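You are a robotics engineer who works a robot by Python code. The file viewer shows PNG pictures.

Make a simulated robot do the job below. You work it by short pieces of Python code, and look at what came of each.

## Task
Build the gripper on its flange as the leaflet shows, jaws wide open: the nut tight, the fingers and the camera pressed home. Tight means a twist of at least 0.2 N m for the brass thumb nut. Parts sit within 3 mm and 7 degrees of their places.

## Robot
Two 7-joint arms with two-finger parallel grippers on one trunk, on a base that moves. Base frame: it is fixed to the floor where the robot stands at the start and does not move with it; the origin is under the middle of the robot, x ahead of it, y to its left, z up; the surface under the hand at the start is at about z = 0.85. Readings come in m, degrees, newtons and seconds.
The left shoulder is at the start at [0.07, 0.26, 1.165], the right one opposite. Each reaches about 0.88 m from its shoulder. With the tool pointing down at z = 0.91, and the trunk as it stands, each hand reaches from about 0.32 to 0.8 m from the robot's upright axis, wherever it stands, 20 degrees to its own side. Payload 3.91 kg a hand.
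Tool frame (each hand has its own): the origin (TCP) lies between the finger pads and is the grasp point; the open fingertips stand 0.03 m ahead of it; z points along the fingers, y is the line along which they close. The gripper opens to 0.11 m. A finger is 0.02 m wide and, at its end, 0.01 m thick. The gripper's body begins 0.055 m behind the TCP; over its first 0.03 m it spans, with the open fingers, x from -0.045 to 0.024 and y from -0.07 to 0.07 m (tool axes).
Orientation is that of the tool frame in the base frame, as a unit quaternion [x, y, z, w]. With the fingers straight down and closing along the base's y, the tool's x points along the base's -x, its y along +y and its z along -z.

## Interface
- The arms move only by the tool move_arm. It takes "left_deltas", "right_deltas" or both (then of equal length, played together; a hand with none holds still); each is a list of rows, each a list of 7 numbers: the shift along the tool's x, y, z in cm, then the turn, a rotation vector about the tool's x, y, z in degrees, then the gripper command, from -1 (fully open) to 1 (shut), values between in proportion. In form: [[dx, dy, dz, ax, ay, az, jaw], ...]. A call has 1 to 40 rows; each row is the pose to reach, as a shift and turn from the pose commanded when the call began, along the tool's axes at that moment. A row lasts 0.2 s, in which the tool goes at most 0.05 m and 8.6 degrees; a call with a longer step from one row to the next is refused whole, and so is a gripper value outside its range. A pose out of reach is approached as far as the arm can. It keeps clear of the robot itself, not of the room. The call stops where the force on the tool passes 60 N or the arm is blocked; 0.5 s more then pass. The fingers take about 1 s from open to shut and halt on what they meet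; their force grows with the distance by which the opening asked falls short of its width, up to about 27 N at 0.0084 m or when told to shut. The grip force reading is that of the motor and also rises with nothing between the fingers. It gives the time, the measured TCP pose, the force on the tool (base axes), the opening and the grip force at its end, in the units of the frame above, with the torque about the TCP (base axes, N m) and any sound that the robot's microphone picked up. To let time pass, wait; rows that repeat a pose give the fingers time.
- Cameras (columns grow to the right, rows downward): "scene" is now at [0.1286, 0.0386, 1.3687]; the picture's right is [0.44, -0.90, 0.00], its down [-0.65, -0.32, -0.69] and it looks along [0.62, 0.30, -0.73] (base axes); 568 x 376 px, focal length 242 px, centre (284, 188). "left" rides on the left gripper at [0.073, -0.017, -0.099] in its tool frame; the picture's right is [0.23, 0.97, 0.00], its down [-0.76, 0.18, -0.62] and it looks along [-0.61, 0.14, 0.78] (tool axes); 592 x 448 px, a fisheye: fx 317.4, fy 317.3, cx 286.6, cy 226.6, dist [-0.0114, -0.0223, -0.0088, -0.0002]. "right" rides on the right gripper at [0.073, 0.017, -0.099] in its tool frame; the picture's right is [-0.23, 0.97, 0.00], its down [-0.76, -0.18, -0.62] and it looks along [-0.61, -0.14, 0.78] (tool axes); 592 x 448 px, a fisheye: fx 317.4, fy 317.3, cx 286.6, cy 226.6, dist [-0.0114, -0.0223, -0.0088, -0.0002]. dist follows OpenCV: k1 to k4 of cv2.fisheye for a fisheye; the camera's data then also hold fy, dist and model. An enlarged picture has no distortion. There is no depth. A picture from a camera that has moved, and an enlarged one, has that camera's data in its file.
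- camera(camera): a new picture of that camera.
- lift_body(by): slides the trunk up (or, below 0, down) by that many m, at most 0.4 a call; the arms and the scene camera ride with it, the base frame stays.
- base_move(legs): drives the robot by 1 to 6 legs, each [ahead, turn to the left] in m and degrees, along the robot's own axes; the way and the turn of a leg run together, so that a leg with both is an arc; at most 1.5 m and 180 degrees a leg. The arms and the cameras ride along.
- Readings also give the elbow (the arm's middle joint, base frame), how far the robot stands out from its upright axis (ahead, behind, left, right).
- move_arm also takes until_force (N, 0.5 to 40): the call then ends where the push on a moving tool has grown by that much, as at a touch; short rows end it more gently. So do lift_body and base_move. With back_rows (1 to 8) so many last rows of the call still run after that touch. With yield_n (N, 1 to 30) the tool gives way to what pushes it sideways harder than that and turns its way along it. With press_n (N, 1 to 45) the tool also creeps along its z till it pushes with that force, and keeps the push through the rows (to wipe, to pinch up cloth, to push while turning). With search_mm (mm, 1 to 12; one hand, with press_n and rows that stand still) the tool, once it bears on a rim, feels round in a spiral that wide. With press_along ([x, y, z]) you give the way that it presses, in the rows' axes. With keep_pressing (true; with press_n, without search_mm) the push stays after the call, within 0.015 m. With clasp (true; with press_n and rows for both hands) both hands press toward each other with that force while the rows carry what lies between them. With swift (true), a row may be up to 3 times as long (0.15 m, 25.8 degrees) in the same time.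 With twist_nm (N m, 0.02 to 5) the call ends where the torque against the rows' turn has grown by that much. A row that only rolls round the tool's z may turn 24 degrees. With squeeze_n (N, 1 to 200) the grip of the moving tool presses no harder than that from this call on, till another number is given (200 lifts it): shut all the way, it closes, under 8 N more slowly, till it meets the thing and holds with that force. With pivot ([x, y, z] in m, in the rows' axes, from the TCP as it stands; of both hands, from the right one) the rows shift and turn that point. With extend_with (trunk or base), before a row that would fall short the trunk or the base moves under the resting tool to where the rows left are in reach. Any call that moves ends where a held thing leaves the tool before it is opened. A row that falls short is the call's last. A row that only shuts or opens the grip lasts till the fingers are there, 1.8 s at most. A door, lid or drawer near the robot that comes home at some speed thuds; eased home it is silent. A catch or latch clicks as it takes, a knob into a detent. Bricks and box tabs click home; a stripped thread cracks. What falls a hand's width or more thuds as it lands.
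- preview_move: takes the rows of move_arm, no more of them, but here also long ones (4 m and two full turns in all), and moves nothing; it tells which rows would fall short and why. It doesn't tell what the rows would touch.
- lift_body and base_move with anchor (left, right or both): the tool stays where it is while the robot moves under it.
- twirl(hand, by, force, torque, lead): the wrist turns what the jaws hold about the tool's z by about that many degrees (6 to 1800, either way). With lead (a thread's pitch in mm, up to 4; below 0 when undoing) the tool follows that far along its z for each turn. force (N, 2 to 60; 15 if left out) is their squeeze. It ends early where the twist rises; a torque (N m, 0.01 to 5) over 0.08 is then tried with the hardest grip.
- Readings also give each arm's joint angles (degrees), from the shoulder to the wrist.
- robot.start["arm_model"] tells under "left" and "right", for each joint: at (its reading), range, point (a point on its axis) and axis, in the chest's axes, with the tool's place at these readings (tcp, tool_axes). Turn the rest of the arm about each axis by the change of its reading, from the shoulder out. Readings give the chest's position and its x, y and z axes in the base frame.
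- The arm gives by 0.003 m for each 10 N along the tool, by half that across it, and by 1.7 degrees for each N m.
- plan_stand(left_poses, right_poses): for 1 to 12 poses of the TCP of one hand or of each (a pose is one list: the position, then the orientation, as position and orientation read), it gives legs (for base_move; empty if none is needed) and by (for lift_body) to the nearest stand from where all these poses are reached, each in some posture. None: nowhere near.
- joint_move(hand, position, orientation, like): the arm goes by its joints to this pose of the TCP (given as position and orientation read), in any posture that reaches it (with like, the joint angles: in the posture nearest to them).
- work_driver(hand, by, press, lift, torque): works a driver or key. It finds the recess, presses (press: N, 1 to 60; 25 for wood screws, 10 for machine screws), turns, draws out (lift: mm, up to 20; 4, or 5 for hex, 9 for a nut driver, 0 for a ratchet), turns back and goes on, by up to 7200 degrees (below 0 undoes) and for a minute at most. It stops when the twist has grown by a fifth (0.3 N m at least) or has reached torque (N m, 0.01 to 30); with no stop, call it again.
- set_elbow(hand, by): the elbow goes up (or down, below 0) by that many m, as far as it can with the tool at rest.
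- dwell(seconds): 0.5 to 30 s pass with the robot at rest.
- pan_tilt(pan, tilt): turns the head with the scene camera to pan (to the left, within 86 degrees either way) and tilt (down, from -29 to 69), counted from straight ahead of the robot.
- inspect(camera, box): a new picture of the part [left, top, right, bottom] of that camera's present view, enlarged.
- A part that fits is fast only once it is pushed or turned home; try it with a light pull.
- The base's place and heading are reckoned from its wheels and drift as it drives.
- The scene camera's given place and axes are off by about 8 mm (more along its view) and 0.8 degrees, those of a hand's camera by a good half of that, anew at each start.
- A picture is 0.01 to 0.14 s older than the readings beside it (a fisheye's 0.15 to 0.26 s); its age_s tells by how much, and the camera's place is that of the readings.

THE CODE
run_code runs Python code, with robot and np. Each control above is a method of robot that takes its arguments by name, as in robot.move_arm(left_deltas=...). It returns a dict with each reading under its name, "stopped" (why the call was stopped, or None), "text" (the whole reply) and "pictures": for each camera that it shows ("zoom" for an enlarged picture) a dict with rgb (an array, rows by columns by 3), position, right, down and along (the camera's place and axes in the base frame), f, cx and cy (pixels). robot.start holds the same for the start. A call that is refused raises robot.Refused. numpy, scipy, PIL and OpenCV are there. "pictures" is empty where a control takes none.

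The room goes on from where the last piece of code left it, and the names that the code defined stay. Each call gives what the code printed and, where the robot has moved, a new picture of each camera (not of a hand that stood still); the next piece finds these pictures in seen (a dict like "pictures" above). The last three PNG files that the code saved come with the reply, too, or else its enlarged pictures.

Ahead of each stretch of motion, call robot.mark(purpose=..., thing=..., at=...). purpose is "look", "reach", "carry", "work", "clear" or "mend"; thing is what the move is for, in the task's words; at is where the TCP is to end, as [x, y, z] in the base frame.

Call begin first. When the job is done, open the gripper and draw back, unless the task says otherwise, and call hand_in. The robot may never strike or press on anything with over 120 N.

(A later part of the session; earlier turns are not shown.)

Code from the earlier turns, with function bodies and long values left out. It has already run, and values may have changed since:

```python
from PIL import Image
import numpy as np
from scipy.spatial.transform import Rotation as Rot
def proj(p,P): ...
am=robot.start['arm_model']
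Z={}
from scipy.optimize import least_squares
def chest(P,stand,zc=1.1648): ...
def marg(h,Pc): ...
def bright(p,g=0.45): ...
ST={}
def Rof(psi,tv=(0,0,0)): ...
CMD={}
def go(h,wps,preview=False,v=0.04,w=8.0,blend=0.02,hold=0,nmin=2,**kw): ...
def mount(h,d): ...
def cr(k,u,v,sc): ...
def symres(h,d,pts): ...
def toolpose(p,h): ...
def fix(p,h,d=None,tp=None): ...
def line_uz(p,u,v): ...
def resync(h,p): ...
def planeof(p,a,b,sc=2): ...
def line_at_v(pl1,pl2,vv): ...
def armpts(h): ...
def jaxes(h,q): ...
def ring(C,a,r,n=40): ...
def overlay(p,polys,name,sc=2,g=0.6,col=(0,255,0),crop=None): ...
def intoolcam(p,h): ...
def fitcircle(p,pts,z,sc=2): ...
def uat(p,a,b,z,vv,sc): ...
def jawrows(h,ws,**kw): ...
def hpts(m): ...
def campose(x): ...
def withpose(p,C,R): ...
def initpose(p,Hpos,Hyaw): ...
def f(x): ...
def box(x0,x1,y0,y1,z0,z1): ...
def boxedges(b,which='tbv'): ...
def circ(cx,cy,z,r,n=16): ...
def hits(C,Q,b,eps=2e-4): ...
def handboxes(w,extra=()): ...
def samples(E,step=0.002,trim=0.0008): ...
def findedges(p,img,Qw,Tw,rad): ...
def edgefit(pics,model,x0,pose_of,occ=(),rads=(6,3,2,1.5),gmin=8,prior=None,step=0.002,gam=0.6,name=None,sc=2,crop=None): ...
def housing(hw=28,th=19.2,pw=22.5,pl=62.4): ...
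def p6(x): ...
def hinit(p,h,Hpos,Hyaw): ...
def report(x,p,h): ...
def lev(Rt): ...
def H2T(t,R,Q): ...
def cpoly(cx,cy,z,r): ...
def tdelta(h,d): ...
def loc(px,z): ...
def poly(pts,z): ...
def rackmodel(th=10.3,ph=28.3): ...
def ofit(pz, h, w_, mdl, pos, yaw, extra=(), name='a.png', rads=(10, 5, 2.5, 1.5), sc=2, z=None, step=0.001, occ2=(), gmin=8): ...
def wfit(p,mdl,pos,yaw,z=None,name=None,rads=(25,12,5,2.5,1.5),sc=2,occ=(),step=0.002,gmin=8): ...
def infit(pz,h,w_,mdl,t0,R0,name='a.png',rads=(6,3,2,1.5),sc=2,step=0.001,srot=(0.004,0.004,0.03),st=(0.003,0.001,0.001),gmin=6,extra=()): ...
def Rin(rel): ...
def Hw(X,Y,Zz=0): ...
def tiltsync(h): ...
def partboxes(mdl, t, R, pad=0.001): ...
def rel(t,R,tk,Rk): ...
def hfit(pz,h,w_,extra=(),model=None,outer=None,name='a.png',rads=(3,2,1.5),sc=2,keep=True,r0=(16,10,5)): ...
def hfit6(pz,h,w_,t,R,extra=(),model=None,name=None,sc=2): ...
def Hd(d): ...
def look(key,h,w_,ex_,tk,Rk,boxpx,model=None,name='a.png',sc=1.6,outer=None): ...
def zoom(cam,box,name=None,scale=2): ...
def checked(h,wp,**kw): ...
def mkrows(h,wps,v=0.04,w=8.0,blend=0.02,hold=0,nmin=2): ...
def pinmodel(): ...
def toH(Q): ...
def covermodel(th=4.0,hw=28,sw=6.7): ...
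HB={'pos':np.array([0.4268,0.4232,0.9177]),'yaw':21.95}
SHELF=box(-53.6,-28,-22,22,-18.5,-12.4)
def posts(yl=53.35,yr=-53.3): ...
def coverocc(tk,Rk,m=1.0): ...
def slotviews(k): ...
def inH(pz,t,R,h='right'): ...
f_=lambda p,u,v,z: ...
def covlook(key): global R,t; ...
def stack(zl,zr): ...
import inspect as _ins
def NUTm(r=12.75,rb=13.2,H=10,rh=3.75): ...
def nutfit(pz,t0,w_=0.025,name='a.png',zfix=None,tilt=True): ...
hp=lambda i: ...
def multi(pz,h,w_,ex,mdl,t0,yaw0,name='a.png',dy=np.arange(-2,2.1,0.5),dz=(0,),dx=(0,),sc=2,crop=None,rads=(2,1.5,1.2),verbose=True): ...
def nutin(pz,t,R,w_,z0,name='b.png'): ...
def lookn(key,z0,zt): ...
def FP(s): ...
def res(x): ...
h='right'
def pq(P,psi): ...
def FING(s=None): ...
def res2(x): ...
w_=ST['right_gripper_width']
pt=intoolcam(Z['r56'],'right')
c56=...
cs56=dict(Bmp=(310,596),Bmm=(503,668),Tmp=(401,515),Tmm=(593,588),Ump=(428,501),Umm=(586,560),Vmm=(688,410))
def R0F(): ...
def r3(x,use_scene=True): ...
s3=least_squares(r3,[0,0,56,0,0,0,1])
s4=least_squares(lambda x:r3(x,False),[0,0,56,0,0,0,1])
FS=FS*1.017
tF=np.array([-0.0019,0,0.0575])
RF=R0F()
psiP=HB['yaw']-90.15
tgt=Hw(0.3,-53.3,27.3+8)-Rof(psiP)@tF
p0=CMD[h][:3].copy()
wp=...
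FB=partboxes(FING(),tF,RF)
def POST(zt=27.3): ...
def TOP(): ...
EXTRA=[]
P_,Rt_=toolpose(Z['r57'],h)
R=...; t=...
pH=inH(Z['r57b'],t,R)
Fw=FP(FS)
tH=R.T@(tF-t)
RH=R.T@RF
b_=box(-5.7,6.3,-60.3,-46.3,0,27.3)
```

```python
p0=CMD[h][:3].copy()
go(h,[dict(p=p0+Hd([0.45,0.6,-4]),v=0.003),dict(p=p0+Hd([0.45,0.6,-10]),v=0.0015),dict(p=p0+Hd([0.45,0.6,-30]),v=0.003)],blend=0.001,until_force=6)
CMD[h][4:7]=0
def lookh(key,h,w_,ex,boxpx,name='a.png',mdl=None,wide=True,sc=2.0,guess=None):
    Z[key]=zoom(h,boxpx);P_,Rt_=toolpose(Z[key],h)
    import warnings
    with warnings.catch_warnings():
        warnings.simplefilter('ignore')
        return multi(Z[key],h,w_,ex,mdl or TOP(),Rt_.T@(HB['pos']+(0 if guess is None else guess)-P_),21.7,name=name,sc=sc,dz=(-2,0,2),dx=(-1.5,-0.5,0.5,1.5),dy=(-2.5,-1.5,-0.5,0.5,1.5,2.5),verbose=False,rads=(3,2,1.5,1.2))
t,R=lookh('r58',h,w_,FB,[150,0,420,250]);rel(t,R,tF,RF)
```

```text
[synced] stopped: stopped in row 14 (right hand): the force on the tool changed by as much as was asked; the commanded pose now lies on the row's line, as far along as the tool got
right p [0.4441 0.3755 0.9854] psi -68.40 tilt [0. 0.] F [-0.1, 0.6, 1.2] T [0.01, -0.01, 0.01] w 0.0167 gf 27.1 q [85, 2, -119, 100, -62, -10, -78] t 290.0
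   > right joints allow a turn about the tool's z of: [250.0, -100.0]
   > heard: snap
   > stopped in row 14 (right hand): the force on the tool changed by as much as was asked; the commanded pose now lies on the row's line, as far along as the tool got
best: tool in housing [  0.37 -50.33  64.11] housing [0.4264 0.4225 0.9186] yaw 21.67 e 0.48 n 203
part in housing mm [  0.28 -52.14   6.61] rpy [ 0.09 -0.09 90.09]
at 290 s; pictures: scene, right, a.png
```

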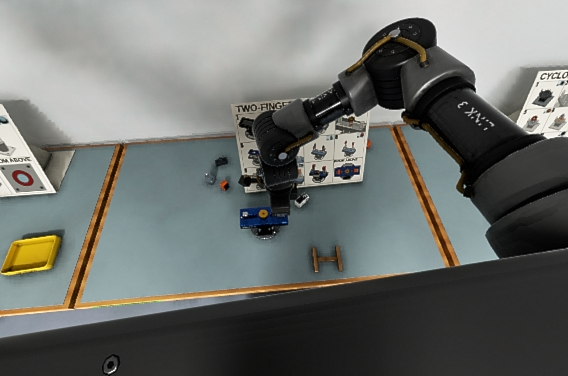

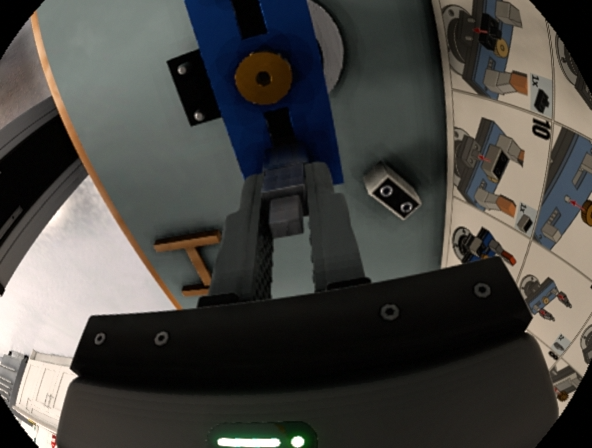

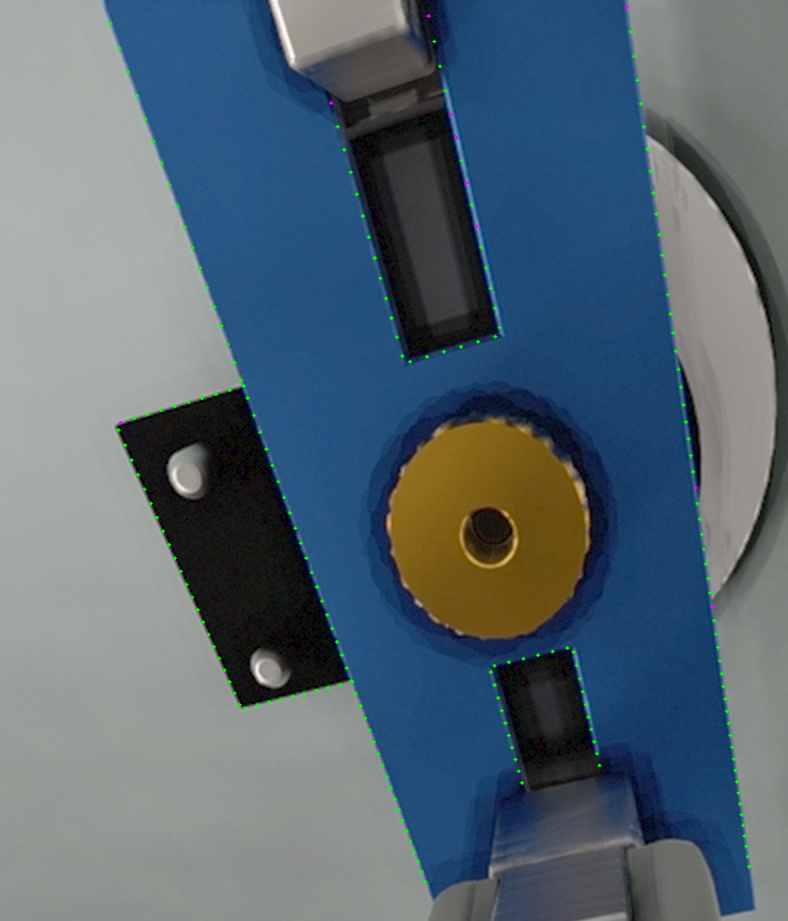

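```python
Z['r58b']=zoom('right',[215,125,375,285],'c.png',1.5)
def inhand(pz,c,tk):  # overlay of the held finger's expected corners
    overlay(intoolcam(pz,h),[H2T(tk,RF,e) for e in FING()[0]],'b.png',sc=1.5,g=0.45)
inhand(Z['r58b'],None,tF)
Z['s58']=zoom('scene',[228,195,300,243],'a.png',2)
```

```text
at 290 s; pictures: c.png, b.png, a.png
```

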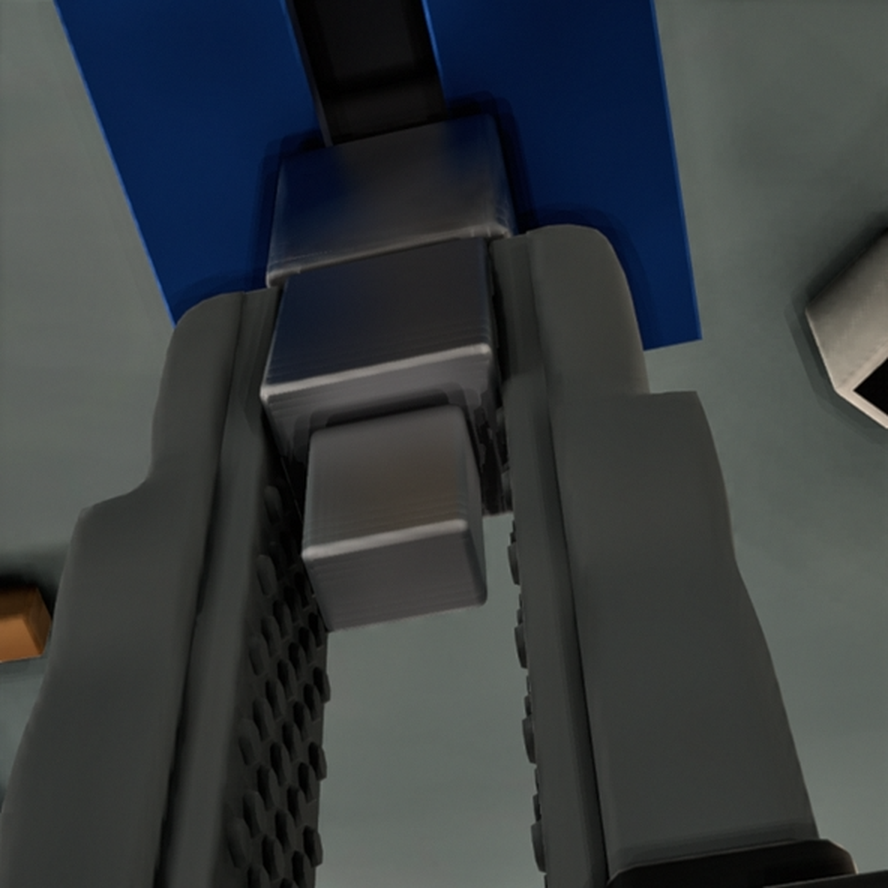

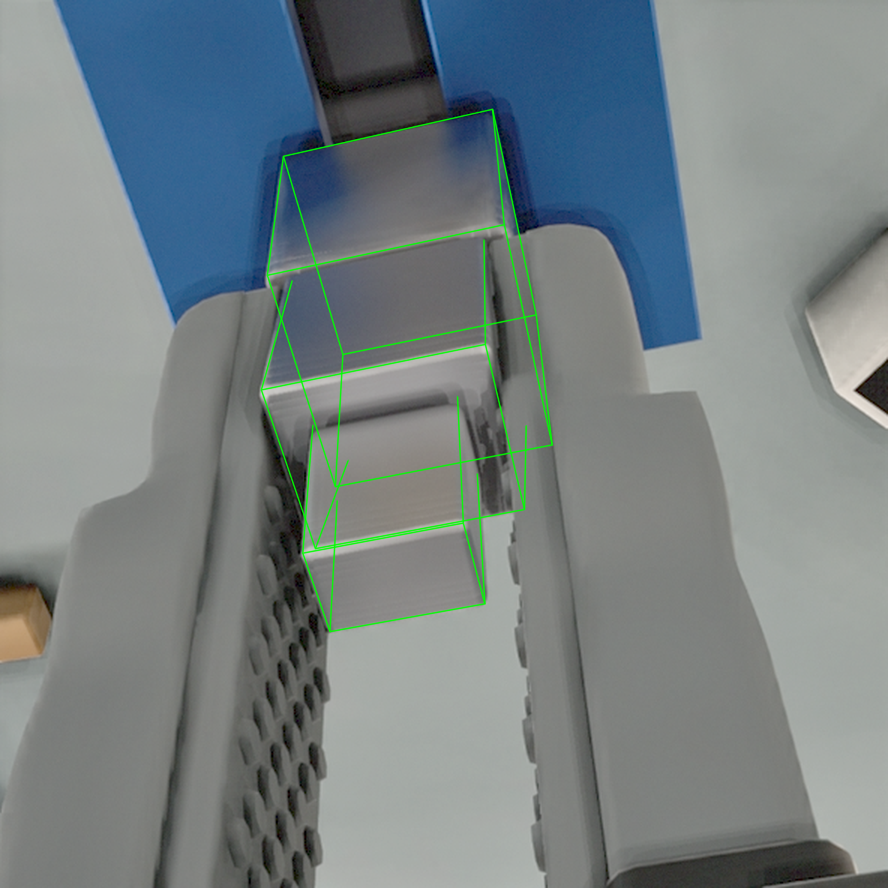

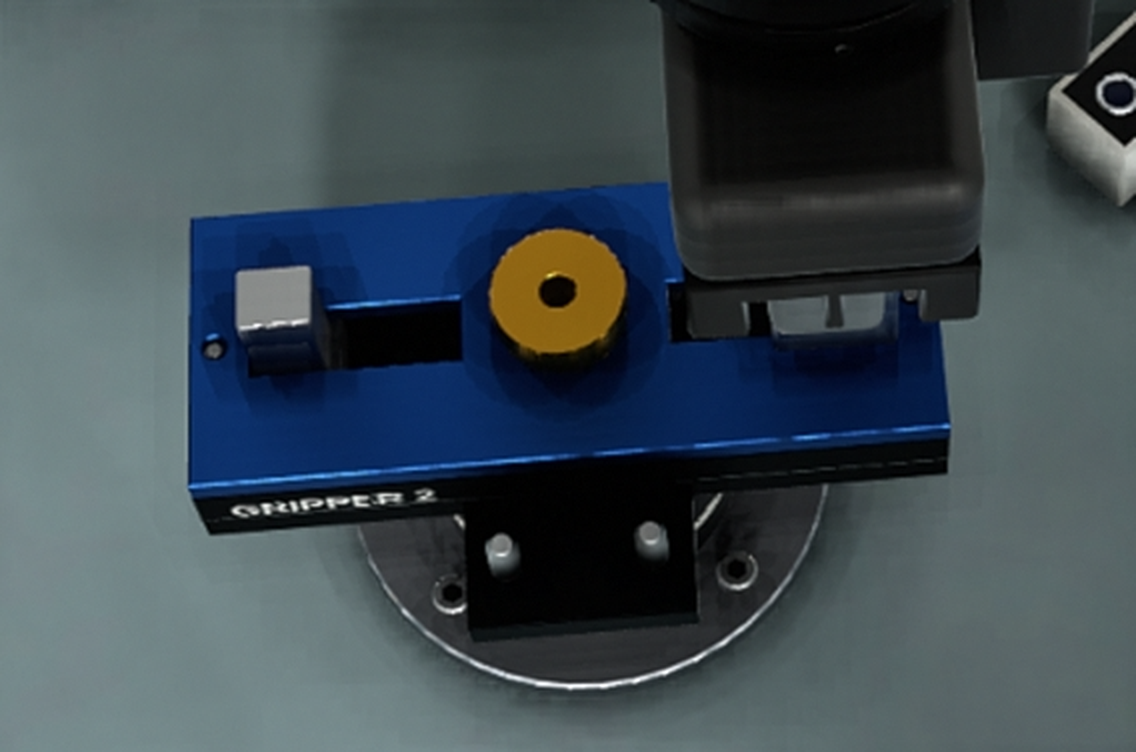

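```python
robot.mark(purpose='work',thing='finger',at=(CMD[h][:3]+Hd([0,-1,-1])).tolist())
p0=CMD[h][:3].copy()
r=go(h,[dict(p=p0+Hd([0,-1.2,-3.6]),v=0.0014)],hold=2)
print(ST['right_mean force'])
t,R=lookh('r59',h,w_,FB,[150,0,420,250]);rel(t,R,tF,RF)
Z['r59b']=zoom('right',[215,125,375,285]);inhand(Z['r59b'],None,tF)
r=go(h,[dict(p=p0+Hd([0,-1.2,2.2]),v=0.002)],hold=3)
print(ST['right_mean force'])
t,R=lookh('r60',h,w_,FB,[150,0,420,250],name='c.png');rel(t,R,tF,RF)
```

```text
cmd [  0.4445   0.3744   0.9818 -68.3973   0.       0.       0.    ] read-cmd mm [-0.1  0.6  3.6]
right p [0.4444 0.375  0.9854] psi -68.14 tilt [0.22 0.13] F [-2.6, 2.7, 7.1] T [0.04, 0.06, 0.04] w 0.0167 gf 26.9 q [85, 2, -119, 101, -62, -10, -79] t 291.2
   > right joints allow a turn about the tool's z of: [250.0, -100.0]
[-2.41, 1.32, 7.98]
best: tool in housing [ -0.24 100.6   62.74] housing [0.4823 0.2822 0.9201] yaw 21.56 e nan n 0
part in housing mm [-0.27 98.87  5.23] rpy [ 0.03 -0.17 90.15]
cmd [  0.4445   0.3744   0.9876 -68.3973   0.       0.       0.    ] read-cmd mm [ 3.1  0.1 -2.6]
right p [0.4476 0.3745 0.985 ] psi -68.08 tilt [0.03 0.25] F [-2.5, 0.8, -1.9] T [0.01, 0.13, 0.03] w 0.0167 gf 27.3 q [85, 2, -119, 101, -62, -10, -79] t 292.7
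   > right joints allow a turn about the tool's z of: [250.0, -100.0]
   > heard: pop
[-1.71, 0.65, -0.93]
best: tool in housing [  1.14 -51.87  65.98] housing [0.4265 0.4235 0.9188] yaw 21.81 e 0.41 n 215
part in housing mm [  0.97 -53.72   8.48] rpy [ 0.18 -0.05 89.98]
at 293 s; pictures: scene, a.png, b.png, c.png
```

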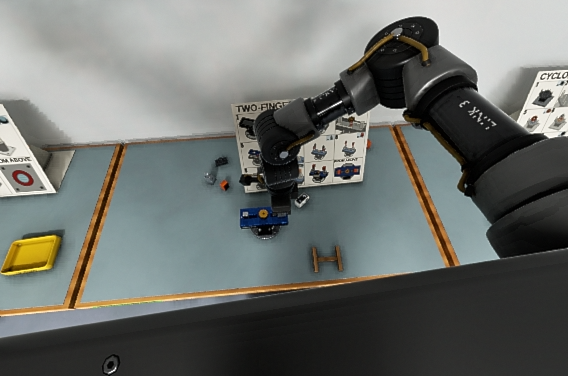

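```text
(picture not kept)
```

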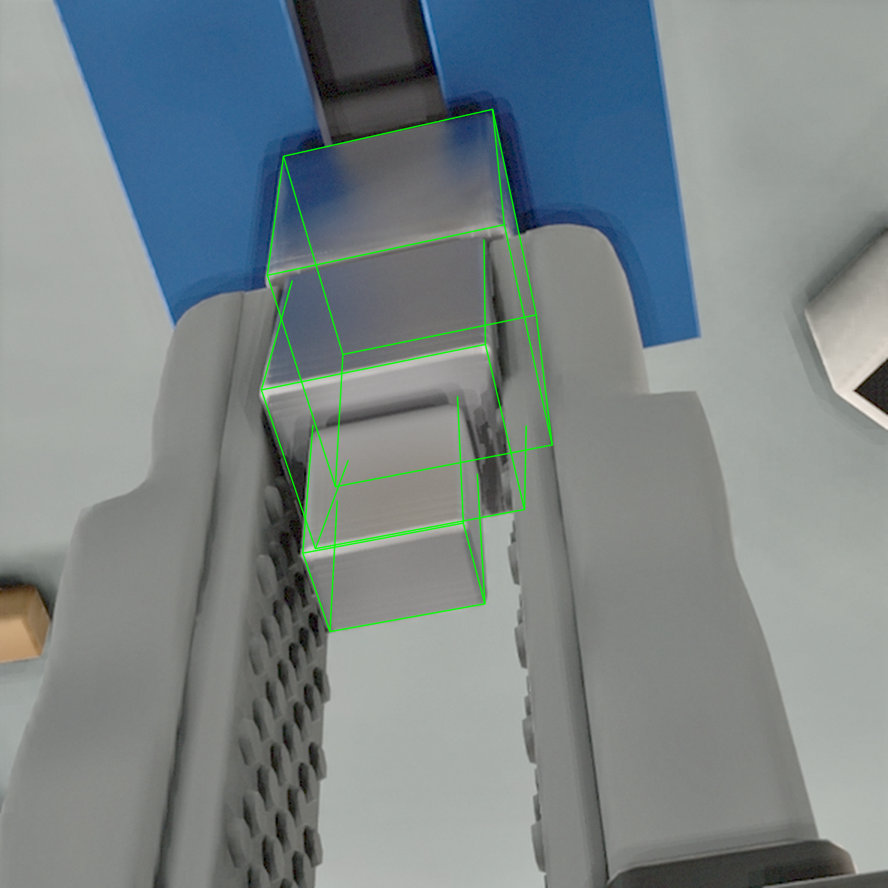

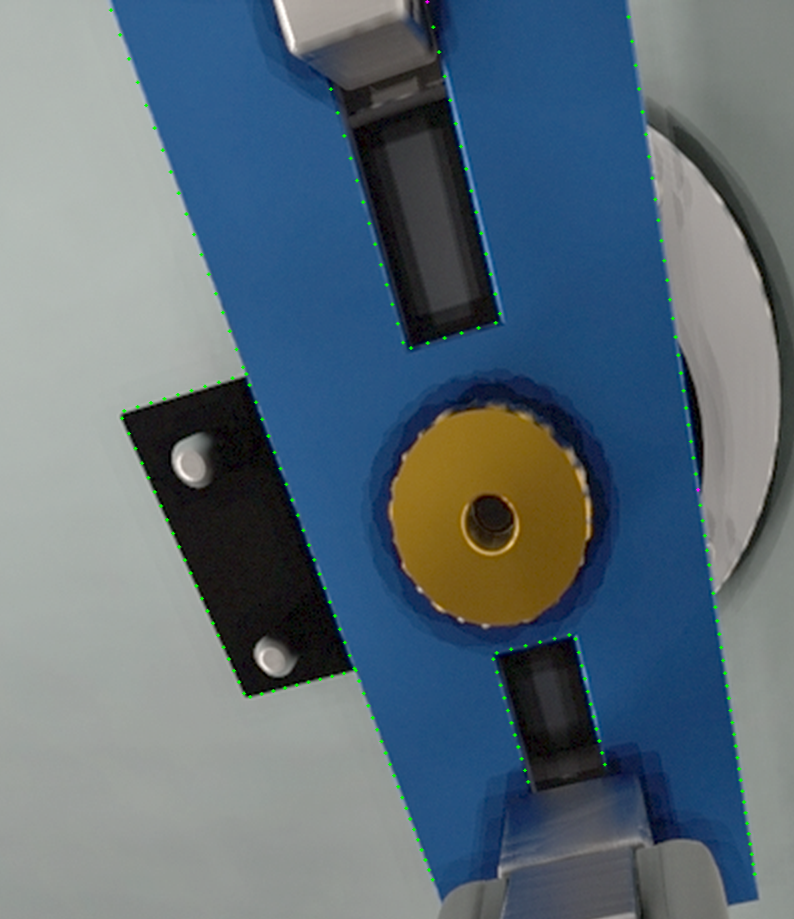

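```python
src=_ins.getsource(multi).replace("x=max(res,key=lambda r:r[1]*(1-r[0]))[2]","x=max([r for r in res if r[1]>20],key=lambda r:r[1]*(1-0.5*r[0]))[2]")
exec(src)
robot.mark(purpose='mend',thing='finger',at=(CMD[h][:3]+[0,0,-0.003]).tolist())
p1=CMD[h][:3].copy()
r=go(h,[dict(p=p1+Hd([-0.7,0.2,-6.5]),v=0.0016)],hold=2)
print(ST['right_mean force'])
t,R=lookh('r61',h,w_,FB,[150,0,420,250]);rel(t,R,tF,RF)
```

```text
cmd [  0.4438   0.3743   0.9811 -68.3973   0.       0.       0.    ] read-cmd mm [3.3 1.5 2.5]
right p [0.4471 0.3758 0.9836] psi -68.24 tilt [ 0.13 -0.22] F [0.4, 1.7, 7.4] T [0.03, -0.02, -0.02] w 0.0167 gf 26.9 q [85, 2, -119, 101, -62, -10, -78] t 294.4
   > right joints allow a turn about the tool's z of: [250.0, -100.0]
[1.02, 1.29, 8.7]
best: tool in housing [  0.65 -51.43  63.65] housing [0.4267 0.4233 0.9175] yaw 21.66 e 0.47 n 212
part in housing mm [  0.85 -53.32   6.15] rpy [-0.2  -0.01 90.05]
at 294 s; pictures: scene, a.png
```

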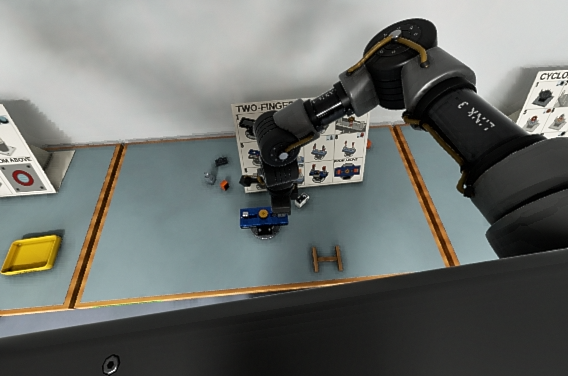

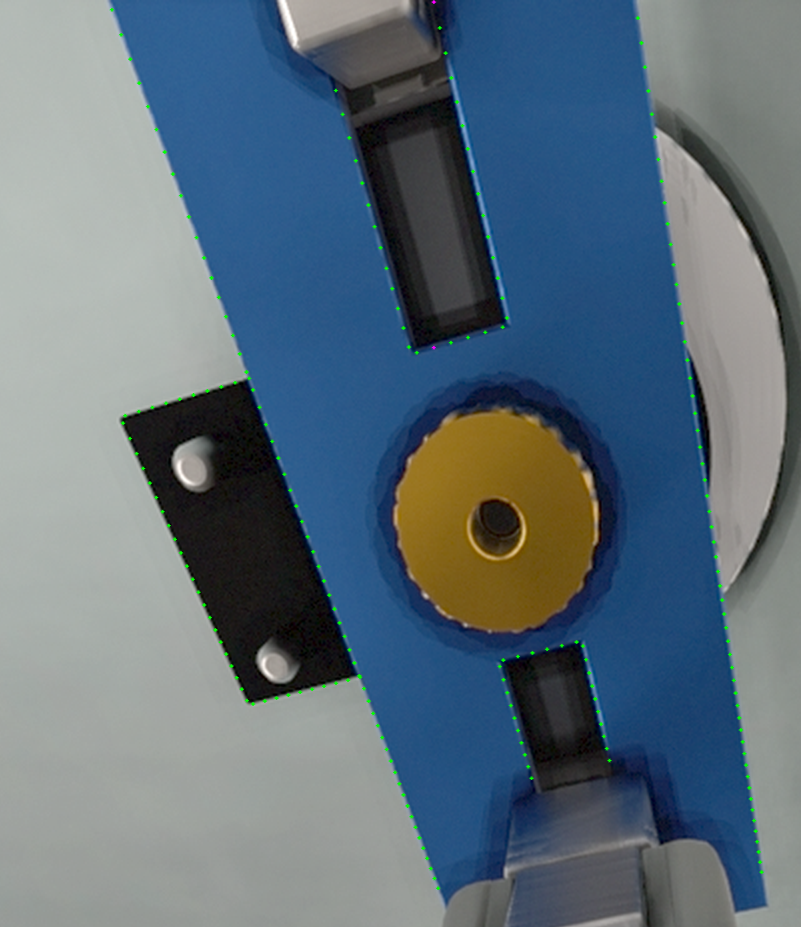

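```python
robot.mark(purpose='work',thing='finger',at=(CMD[h][:3]).tolist())
p1=CMD[h][:3].copy()
r=go(h,[dict(p=p1+Hd([0,0,-2.6]),v=0.0013)],hold=2)
print(ST['right_mean force'])
t,R=lookh('r62',h,w_,FB,[150,0,420,250]);rel(t,R,tF,RF)
Z['r62b']=zoom('right',[215,125,375,285]);inhand(Z['r62b'],None,tF)
```

```text
cmd [  0.4438   0.3743   0.9785 -68.3973   0.       0.       0.    ] read-cmd mm [3.1 1.4 5. ]
right p [0.4469 0.3757 0.9835] psi -68.24 tilt [ 0.06 -0.32] F [0.9, 0.8, 15.9] T [-0.01, 0.0, 0.03] w 0.0167 gf 26.5 q [85, 2, -119, 100, -62, -10, -79] t 295.5
   > right joints allow a turn about the tool's z of: [250.0, -100.0]
[1.44, 0.41, 15.67]
best: tool in housing [  0.42 -51.46  63.47] housing [0.4266 0.4233 0.9176] yaw 21.71 e 0.45 n 213
part in housing mm [  0.71 -53.37   5.97] rpy [-0.28  0.01 89.99]
at 296 s; pictures: scene, a.png, b.png
```

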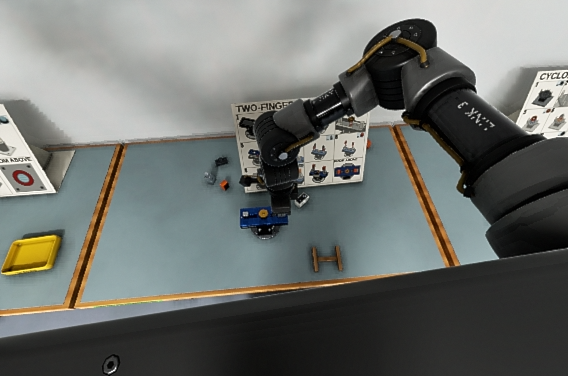

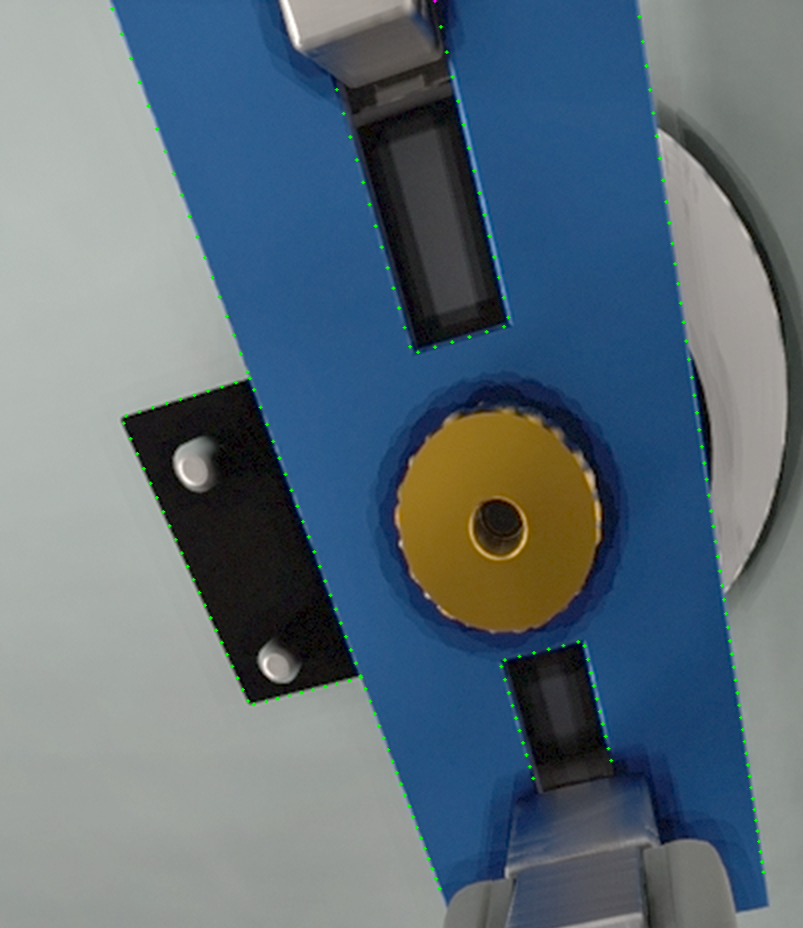

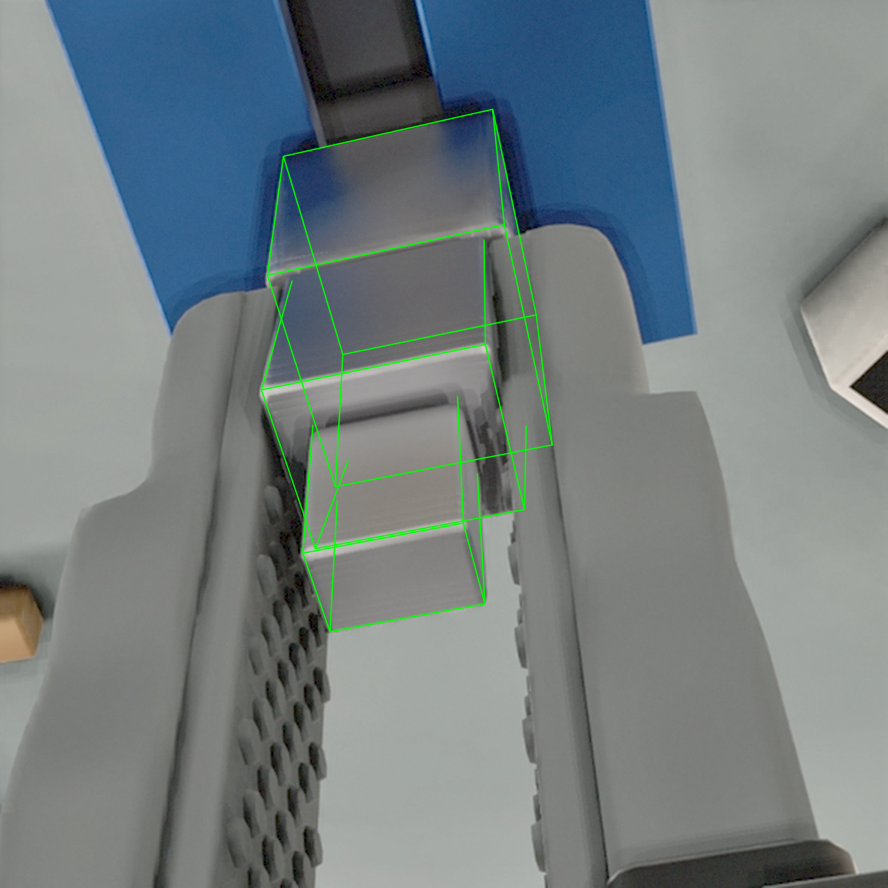

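```python
import warnings;warnings.simplefilter('ignore')
for k in ('r58','r59','r60','r61','r62'):
    P_,Rt_=toolpose(Z[k],h)
    t_,R_=multi(Z[k],h,w_,FB,TOP(),t,21.7,name=None,dz=(0,2),dx=(-0.5,0.5),dy=(-1.5,-0.5,0.5),verbose=False,rads=(3,2,1.5,1.2));print(k,end=' ');rel(t_,R_,tF,RF)
# left post top in each picture and the rack's edge next to the finger
ims=[np.array(Image.fromarray(bright(Z[k],0.35)).resize((888,888),Image.LANCZOS))[0:260,230:560] for k in ('r58b','r59b','r62b')]
Image.fromarray(np.concatenate(ims,1)).resize((1485,390),Image.LANCZOS).save('a.png')
print(r['text'][-400:])
```

```text
best: tool in housing [  0.37 -50.32  64.22] housing [0.4264 0.4225 0.9185] yaw 21.71 e 0.49 n 211
r58 part in housing mm [  0.28 -52.13   6.71] rpy [ 0.09 -0.09 90.05]
best: tool in housing [  0.38 -50.68  64.35] housing [0.426  0.4226 0.9185] yaw 21.60 e 0.50 n 212
r59 part in housing mm [  0.35 -52.41   6.84] rpy [ 0.03 -0.17 90.11]
best: tool in housing [  1.18 -51.58  66.07] housing [0.4266 0.4232 0.9187] yaw 21.74 e 0.49 n 214
r60 part in housing mm [  1.01 -53.43   8.56] rpy [ 0.18 -0.05 90.05]
best: tool in housing [  0.65 -51.43  63.65] housing [0.4267 0.4233 0.9175] yaw 21.66 e 0.47 n 212
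r61 part in housing mm [  0.85 -53.32   6.15] rpy [-0.2  -0.01 90.04]
best: tool in housing [  0.42 -51.46  63.47] housing [0.4266 0.4233 0.9176] yaw 21.71 e 0.45 n 213
r62 part in housing mm [  0.71 -53.37   5.97] rpy [-0.28  0.01 89.99]
78.6]
right_elbow: [0.5588, 0.2049, 1.3627]
right joints allow a turn about the tool's z of: [250.0, -100.0]
trunk travel left (down, up): [-0.921, 0.019]
robot x, y, heading: [0.0535, 0.2363, 25.5]
stands out: [0.508, 0.284, 0.591, 0.33]
chest position: [0.0513, 0.2325, 1.4124]
chest axes: [[0.9025, 0.4307, 0.0008], [-0.4307, 0.9025, -0.0003], [-0.0009, -0.0001, 1.0]]
head pan, tilt: [-8.0, 60.0]
at 296 s; pictures: a.png
```

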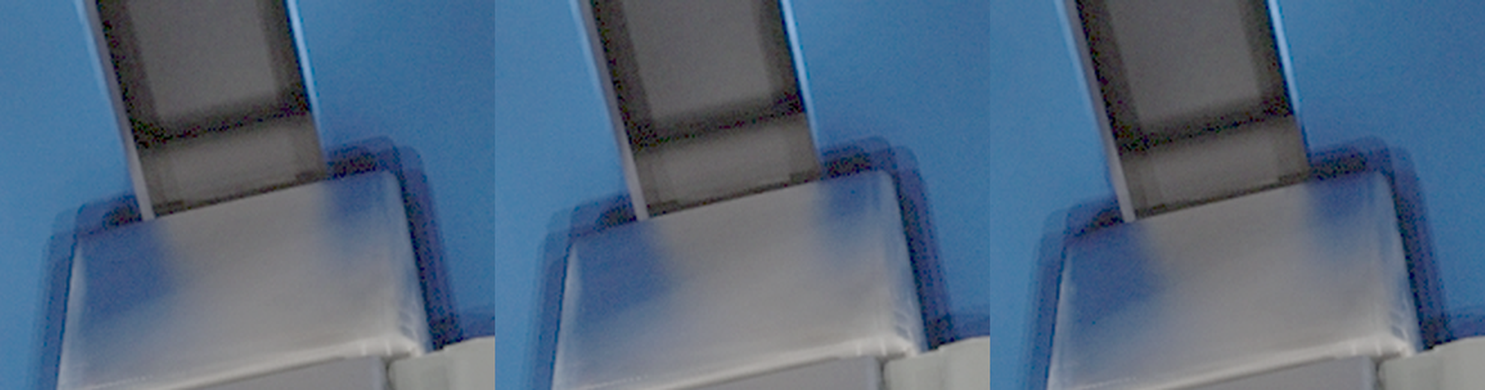

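```python
robot.mark(purpose='mend',thing='finger',at=(CMD[h][:3]+[0,0,0.013]).tolist())
p1=CMD[h][:3].copy()
r=go(h,[dict(p=p1+Hd([0,0,5]),v=0.003),dict(p=p1+Hd([-0.3,0.3,13]),v=0.003)],blend=0.001,hold=1)
t,R=lookh('r63',h,w_,FB,[150,0,420,250]);rel(t,R,tF,RF)
Z['r63b']=zoom('right',[215,125,375,285]);inhand(Z['r63b'],None,tF)
```

```text
cmd [  0.4434   0.3745   0.9915 -68.3973   0.       0.       0.    ] read-cmd mm [ 2.2  1.  -1.9]
right p [0.4456 0.3755 0.9896] psi -68.14 tilt [0.16 0.03] F [-0.6, 1.6, -1.3] T [0.07, 0.03, 0.01] w 0.0167 gf 27.2 q [86, 2, -119, 102, -62, -10, -78] t 297.0
   > right joints allow a turn about the tool's z of: [250.0, -100.0]
best: tool in housing [  0.01 -51.56  68.46] housing [0.4264 0.4229 0.9202] yaw 21.81 e 0.50 n 215
part in housing mm [  0.06 -53.37  10.95] rpy [-0.05 -0.09 90.05]
at 297 s; pictures: scene, right, a.png, b.png
```

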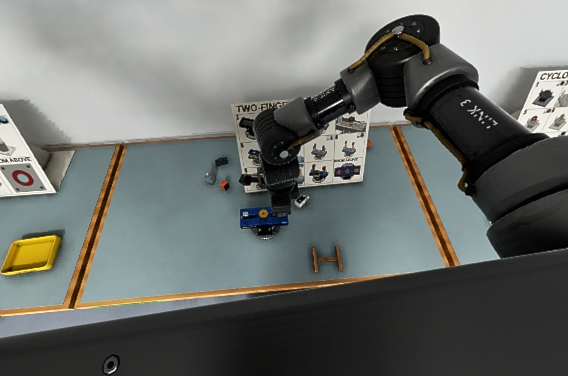

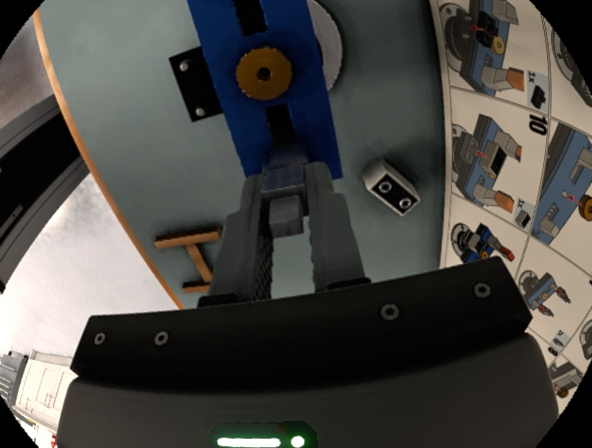

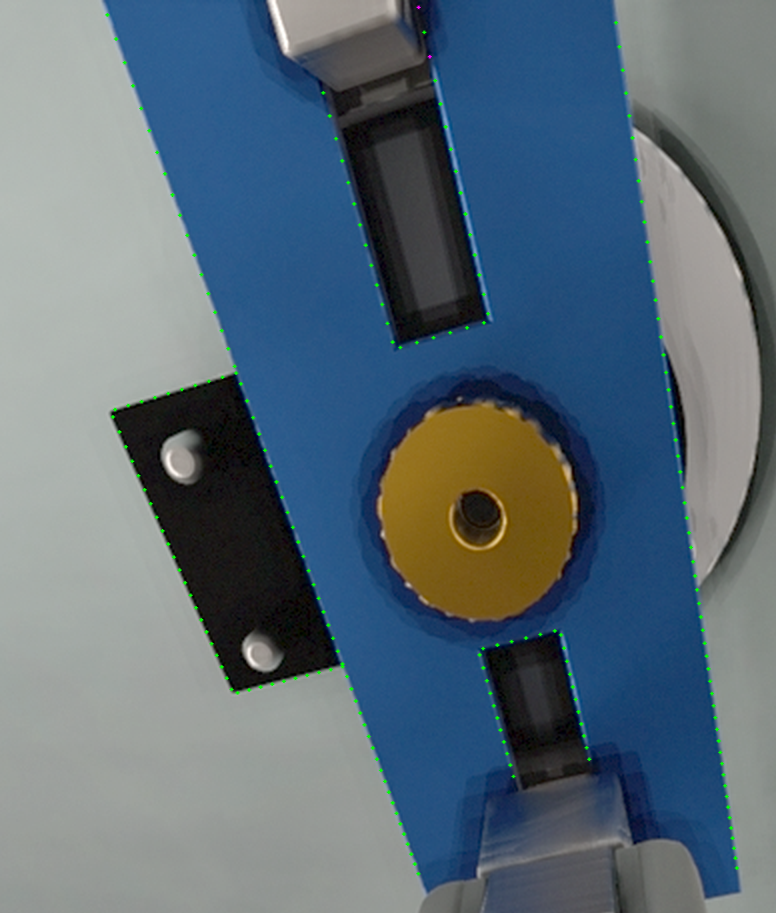

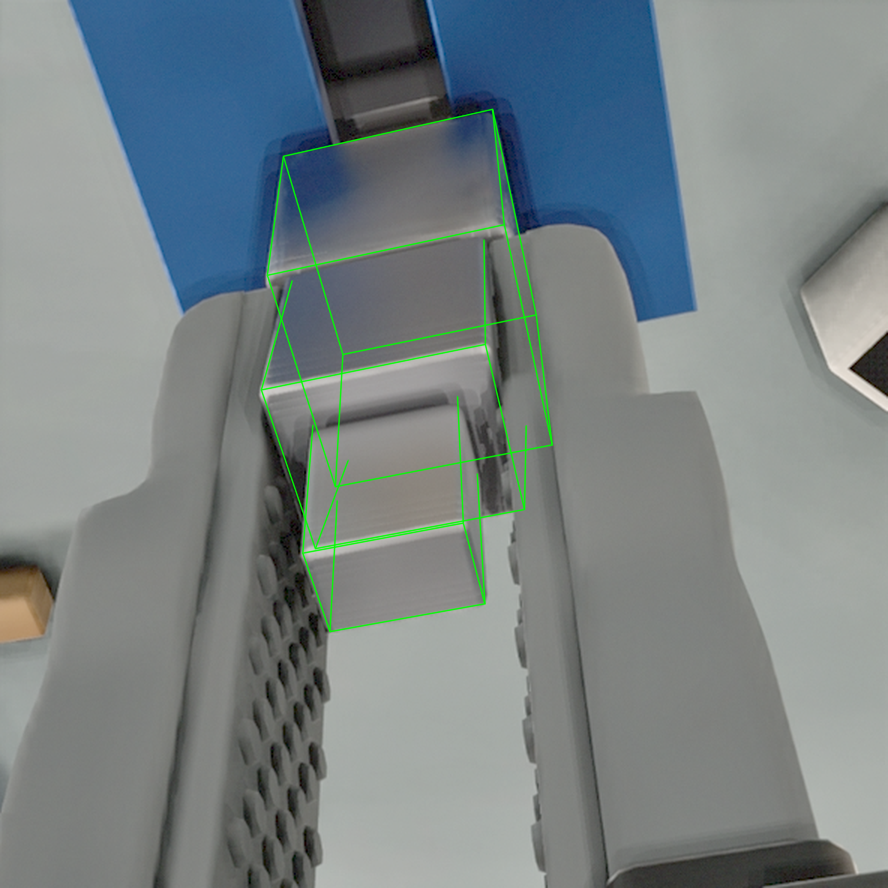

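```python
robot.mark(purpose='work',thing='finger',at=(CMD[h][:3]+[0,0,-0.005]).tolist())
p1=CMD[h][:3].copy()
r=go(h,[dict(p=p1+Hd([0.1,0.6,-3]),v=0.002),dict(p=p1+Hd([0.1,0.6,-11]),v=0.002)],blend=0.001,until_force=10)
CMD[h][4:7]=0
t,R=lookh('r64',h,w_,FB,[150,0,420,250]);rel(t,R,tF,RF)
```

```text
[synced] stopped: stopped in row 7 (right hand): the force on the tool changed by as much as was asked; the commanded pose now lies on the row's line, as far along as the tool got
right p [0.4447 0.3755 0.9832] psi -68.24 tilt [0. 0.] F [0.7, 0.3, -0.4] T [0.03, -0.03, 0.02] w 0.0167 gf 27.0 q [85, 2, -119, 101, -62, -10, -78] t 299.0
   > right joints allow a turn about the tool's z of: [250.0, -100.0]
   > heard: snap
   > stopped in row 7 (right hand): the force on the tool changed by as much as was asked; the commanded pose now lies on the row's line, as far along as the tool got
best: tool in housing [ -0.03 -51.08  64.37] housing [0.4261 0.4238 0.9192] yaw 21.65 e 0.44 n 211
part in housing mm [ -0.   -52.93   6.87] rpy [-0.03 -0.06 90.06]
at 299 s; pictures: scene, right, a.png
```

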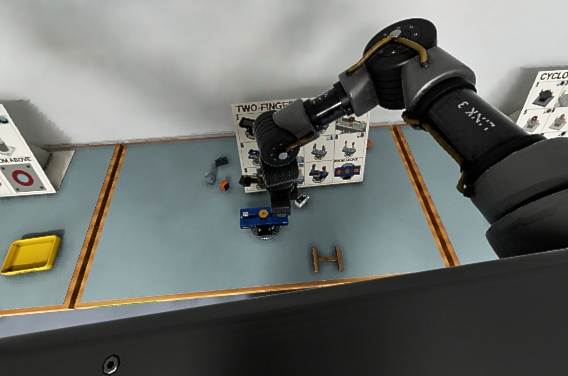

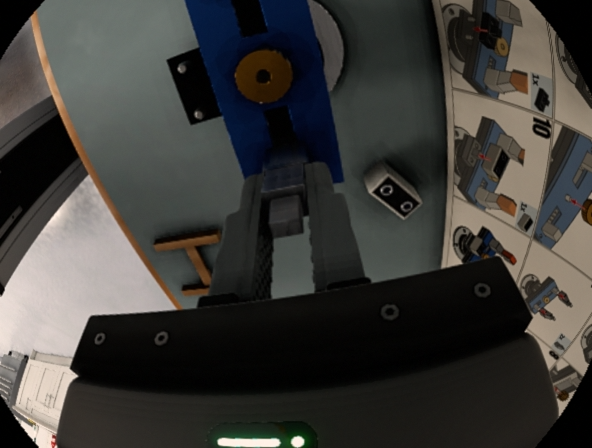

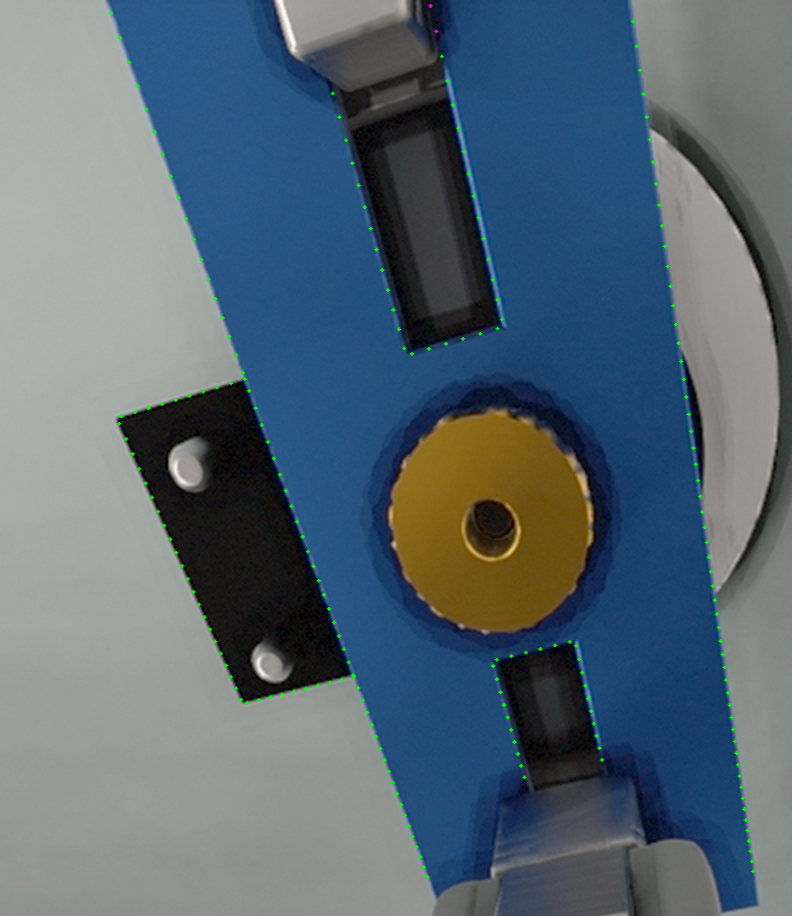

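```python
robot.mark(purpose='clear',thing='finger',at=(CMD[h][:3]+[0,0,0.06]).tolist())
jawrows(h,[0.036])
Z['s65p']=zoom('scene',[210,168,242,196],'a.png',2)
```

```text
right p [0.4429 0.3751 0.9832] psi -68.24 tilt [0. 0.] F [1.0, 0.7, -0.3] T [-0.01, -0.02, 0.0] w 0.0361 gf 0.0 q [85, 2, -119, 101, -62, -10, -78] t 299.8
   > right joints allow a turn about the tool's z of: [250.0, -100.0]
at 300 s; pictures: scene, right, a.png
```

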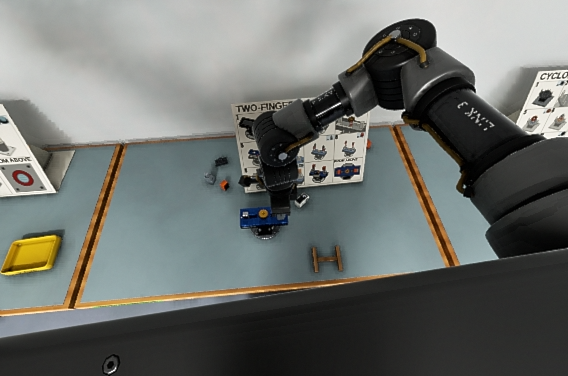

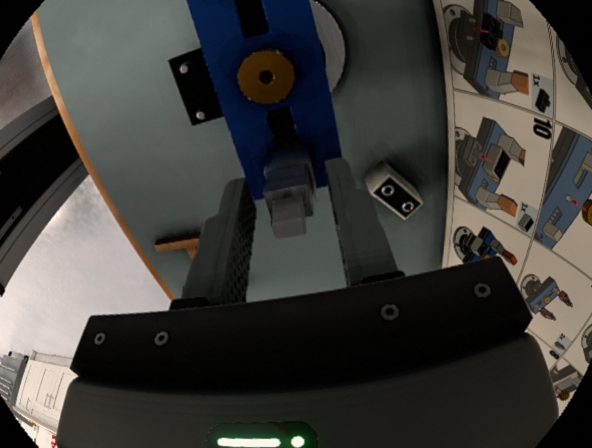

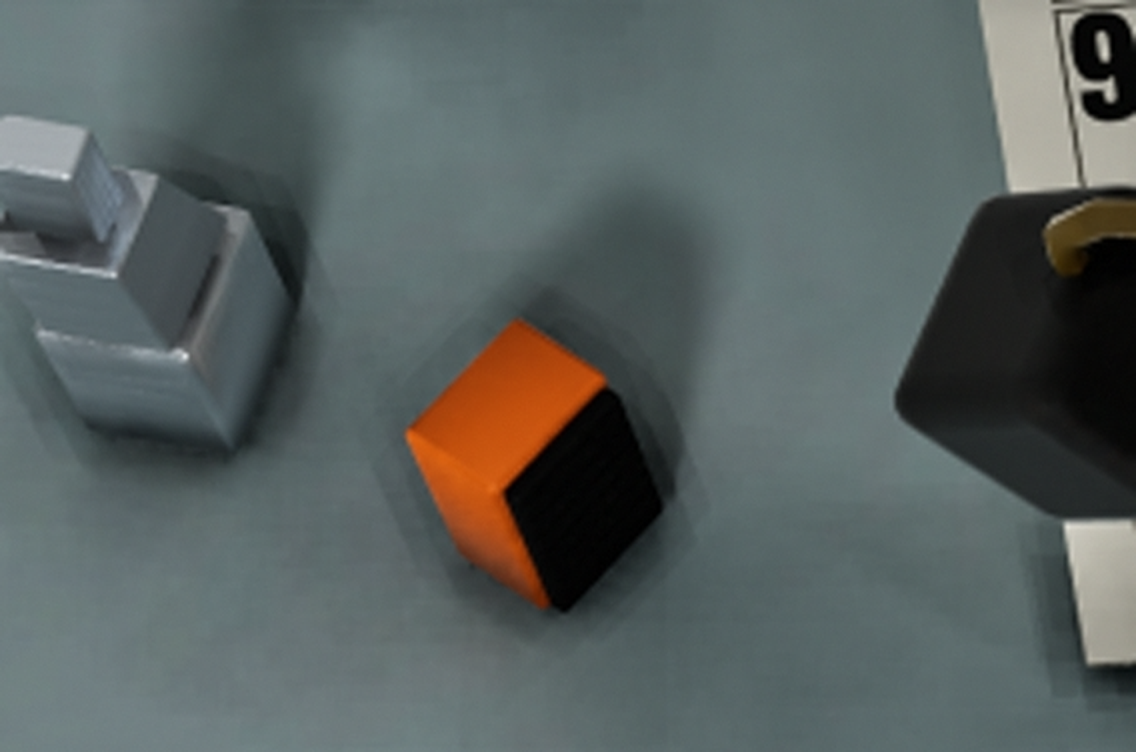

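```python
pts={'f1':[0.524,0.664,0.905],'f1up':[0.524,0.664,1.0],'p1':[0.51,0.61,0.885],'br':[0.60,0.66,0.88],'brup':[0.60,0.66,0.96],'p2':[0.85,0.155,0.885],'p2up':[0.85,0.155,0.96],'cam':[0.535,0.335,0.885],
'postL':Hw(0,53,65),'postLup':Hw(0,46,150),'postR':Hw(0,-46,95),'postRup':Hw(0,-46,150),'shelf':Hw(-42,0,20),'shelfup':Hw(-42,0,140)}
print(' '*22+' '.join('%7s'%k for k in pts))
for hh in ('left','right'):
  for hd in (25.5,35,45):
    for zc in (1.41,1.36,1.31,1.26):
        if hh=='left' and hd!=25.5: continue
        print('%5s %4.0f %.2f       '%(hh,hd,zc)+' '.join('%7.3f'%marg(hh,chest(P,(0.0535,0.2363,hd),zc)) for P in pts.values()))
print(am['left']['range'],am['right']['range'])
print(np.round(armpts('right'),3));print(np.round(armpts('left'),3))
```

```text
f1    f1up      p1      br    brup      p2    p2up     cam   postL postLup   postR postRup   shelf shelfup
 left   26 1.41        25.549  23.539  25.416  10.796  20.763  -5.000  -5.000   2.850  23.819  24.006  15.455  14.676  19.704  19.310
 left   26 1.36        24.880  22.056  24.863  19.474  18.316  -5.000  -5.000   3.812  23.653  24.464  14.549  15.812  19.076  20.145
 left   26 1.31        23.379  18.812  21.452  19.784  18.871  -5.000  -5.000   4.114  24.043  24.067  15.772  16.270  18.893  20.335
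 left   26 1.26        21.911  18.547  20.431  18.538  17.171  -5.000  -5.000   4.955  24.650  22.874  16.194  17.229  19.815  21.414
right   26 1.41        -5.000  -5.000  -4.981  -5.000  -5.000   2.749  21.321  25.223  12.517  13.496  22.766  23.644  17.542  16.940
right   26 1.36        -5.000  -5.000  -4.965  -5.000  -5.000  15.909  19.708  24.240  12.563  13.896  23.805  22.557  17.100  18.501
right   26 1.31        -5.000  -5.000  -4.966  -5.000  -5.000  20.514  16.720  22.785  12.807  14.269  22.380  24.010  16.920  19.230
right   26 1.26        -5.000  -5.000  -4.964  -5.000  -5.000  18.214  14.513  22.047  13.099  15.682  24.036  23.995  17.847  20.945
right   35 1.41        -4.895  -1.602   5.923  -5.000  -4.617  22.926  30.047  25.477  20.450  21.302  22.660  21.987  22.050  21.606
right   35 1.36        -3.317  -3.176   7.172  -4.847  -3.440  28.940  22.540  24.019  20.139  20.296  22.186  19.858  22.014  19.834
right   35 1.31        -1.409  -3.023   7.982  -4.146  -2.036  26.293  20.885  22.154  19.818  22.744  20.145  17.326  21.849  18.395
right   35 1.26        -3.421  -3.840   8.760  -2.879  -3.577  21.712  19.068  21.948  20.408  24.221  17.396  16.808  20.565  17.258
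right   45 1.41        10.431  13.475  19.501  -0.888  11.259  33.699  28.201  27.998  23.468  22.639  19.946  15.493  20.508  16.175
right   45 1.36        13.018  14.637  20.822   7.672  15.749  30.927  23.702  25.394  23.077  23.090  16.031  10.509  20.179  11.995
right   45 1.31        13.509  15.733  21.113  13.055  12.105  25.951  22.876  22.664  23.160  20.868  10.792   7.978  18.085   9.513
right   45 1.26        14.774  16.083  21.061  14.291  11.793  23.289  23.058  20.752  23.313  19.790   8.070   7.246  13.655   7.727
[[-66.0, 170.0], [-23.0, 147.0], [-147.0, 147.0], [2.0, 144.0], [-84.0, 84.0], [-115.0, 115.0], [-172.0, 172.0]] [[-66.0, 170.0], [-23.0, 147.0], [-147.0, 147.0], [2.0, 144.0], [-84.0, 84.0], [-115.0, 115.0], [-172.0, 172.0]]
Traceback (most recent call last):
  File "code147", line 10, in <module>
    print(np.round(armpts('right'),3));print(np.round(armpts('left'),3))
                   ~~~~~~^^^^^^^^^
  File "code44", line 5, in armpts
    return np.array([uv(cp+A@p) for p in fk(h,ST[h+'_joint angles'],True)[2]])
                     ~~^^^^^^^^
  File "code10", line 27, in uv
    def uv(P): return np.array([P[0]*c+P[1]*s,-P[0]*s+P[1]*c,P[2]])
                                       ~~~~^~
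TypeError: unsupported operand type(s) for *: 'float' and 'dict'
at 300 s; pictures: none, as the robot has not moved
```

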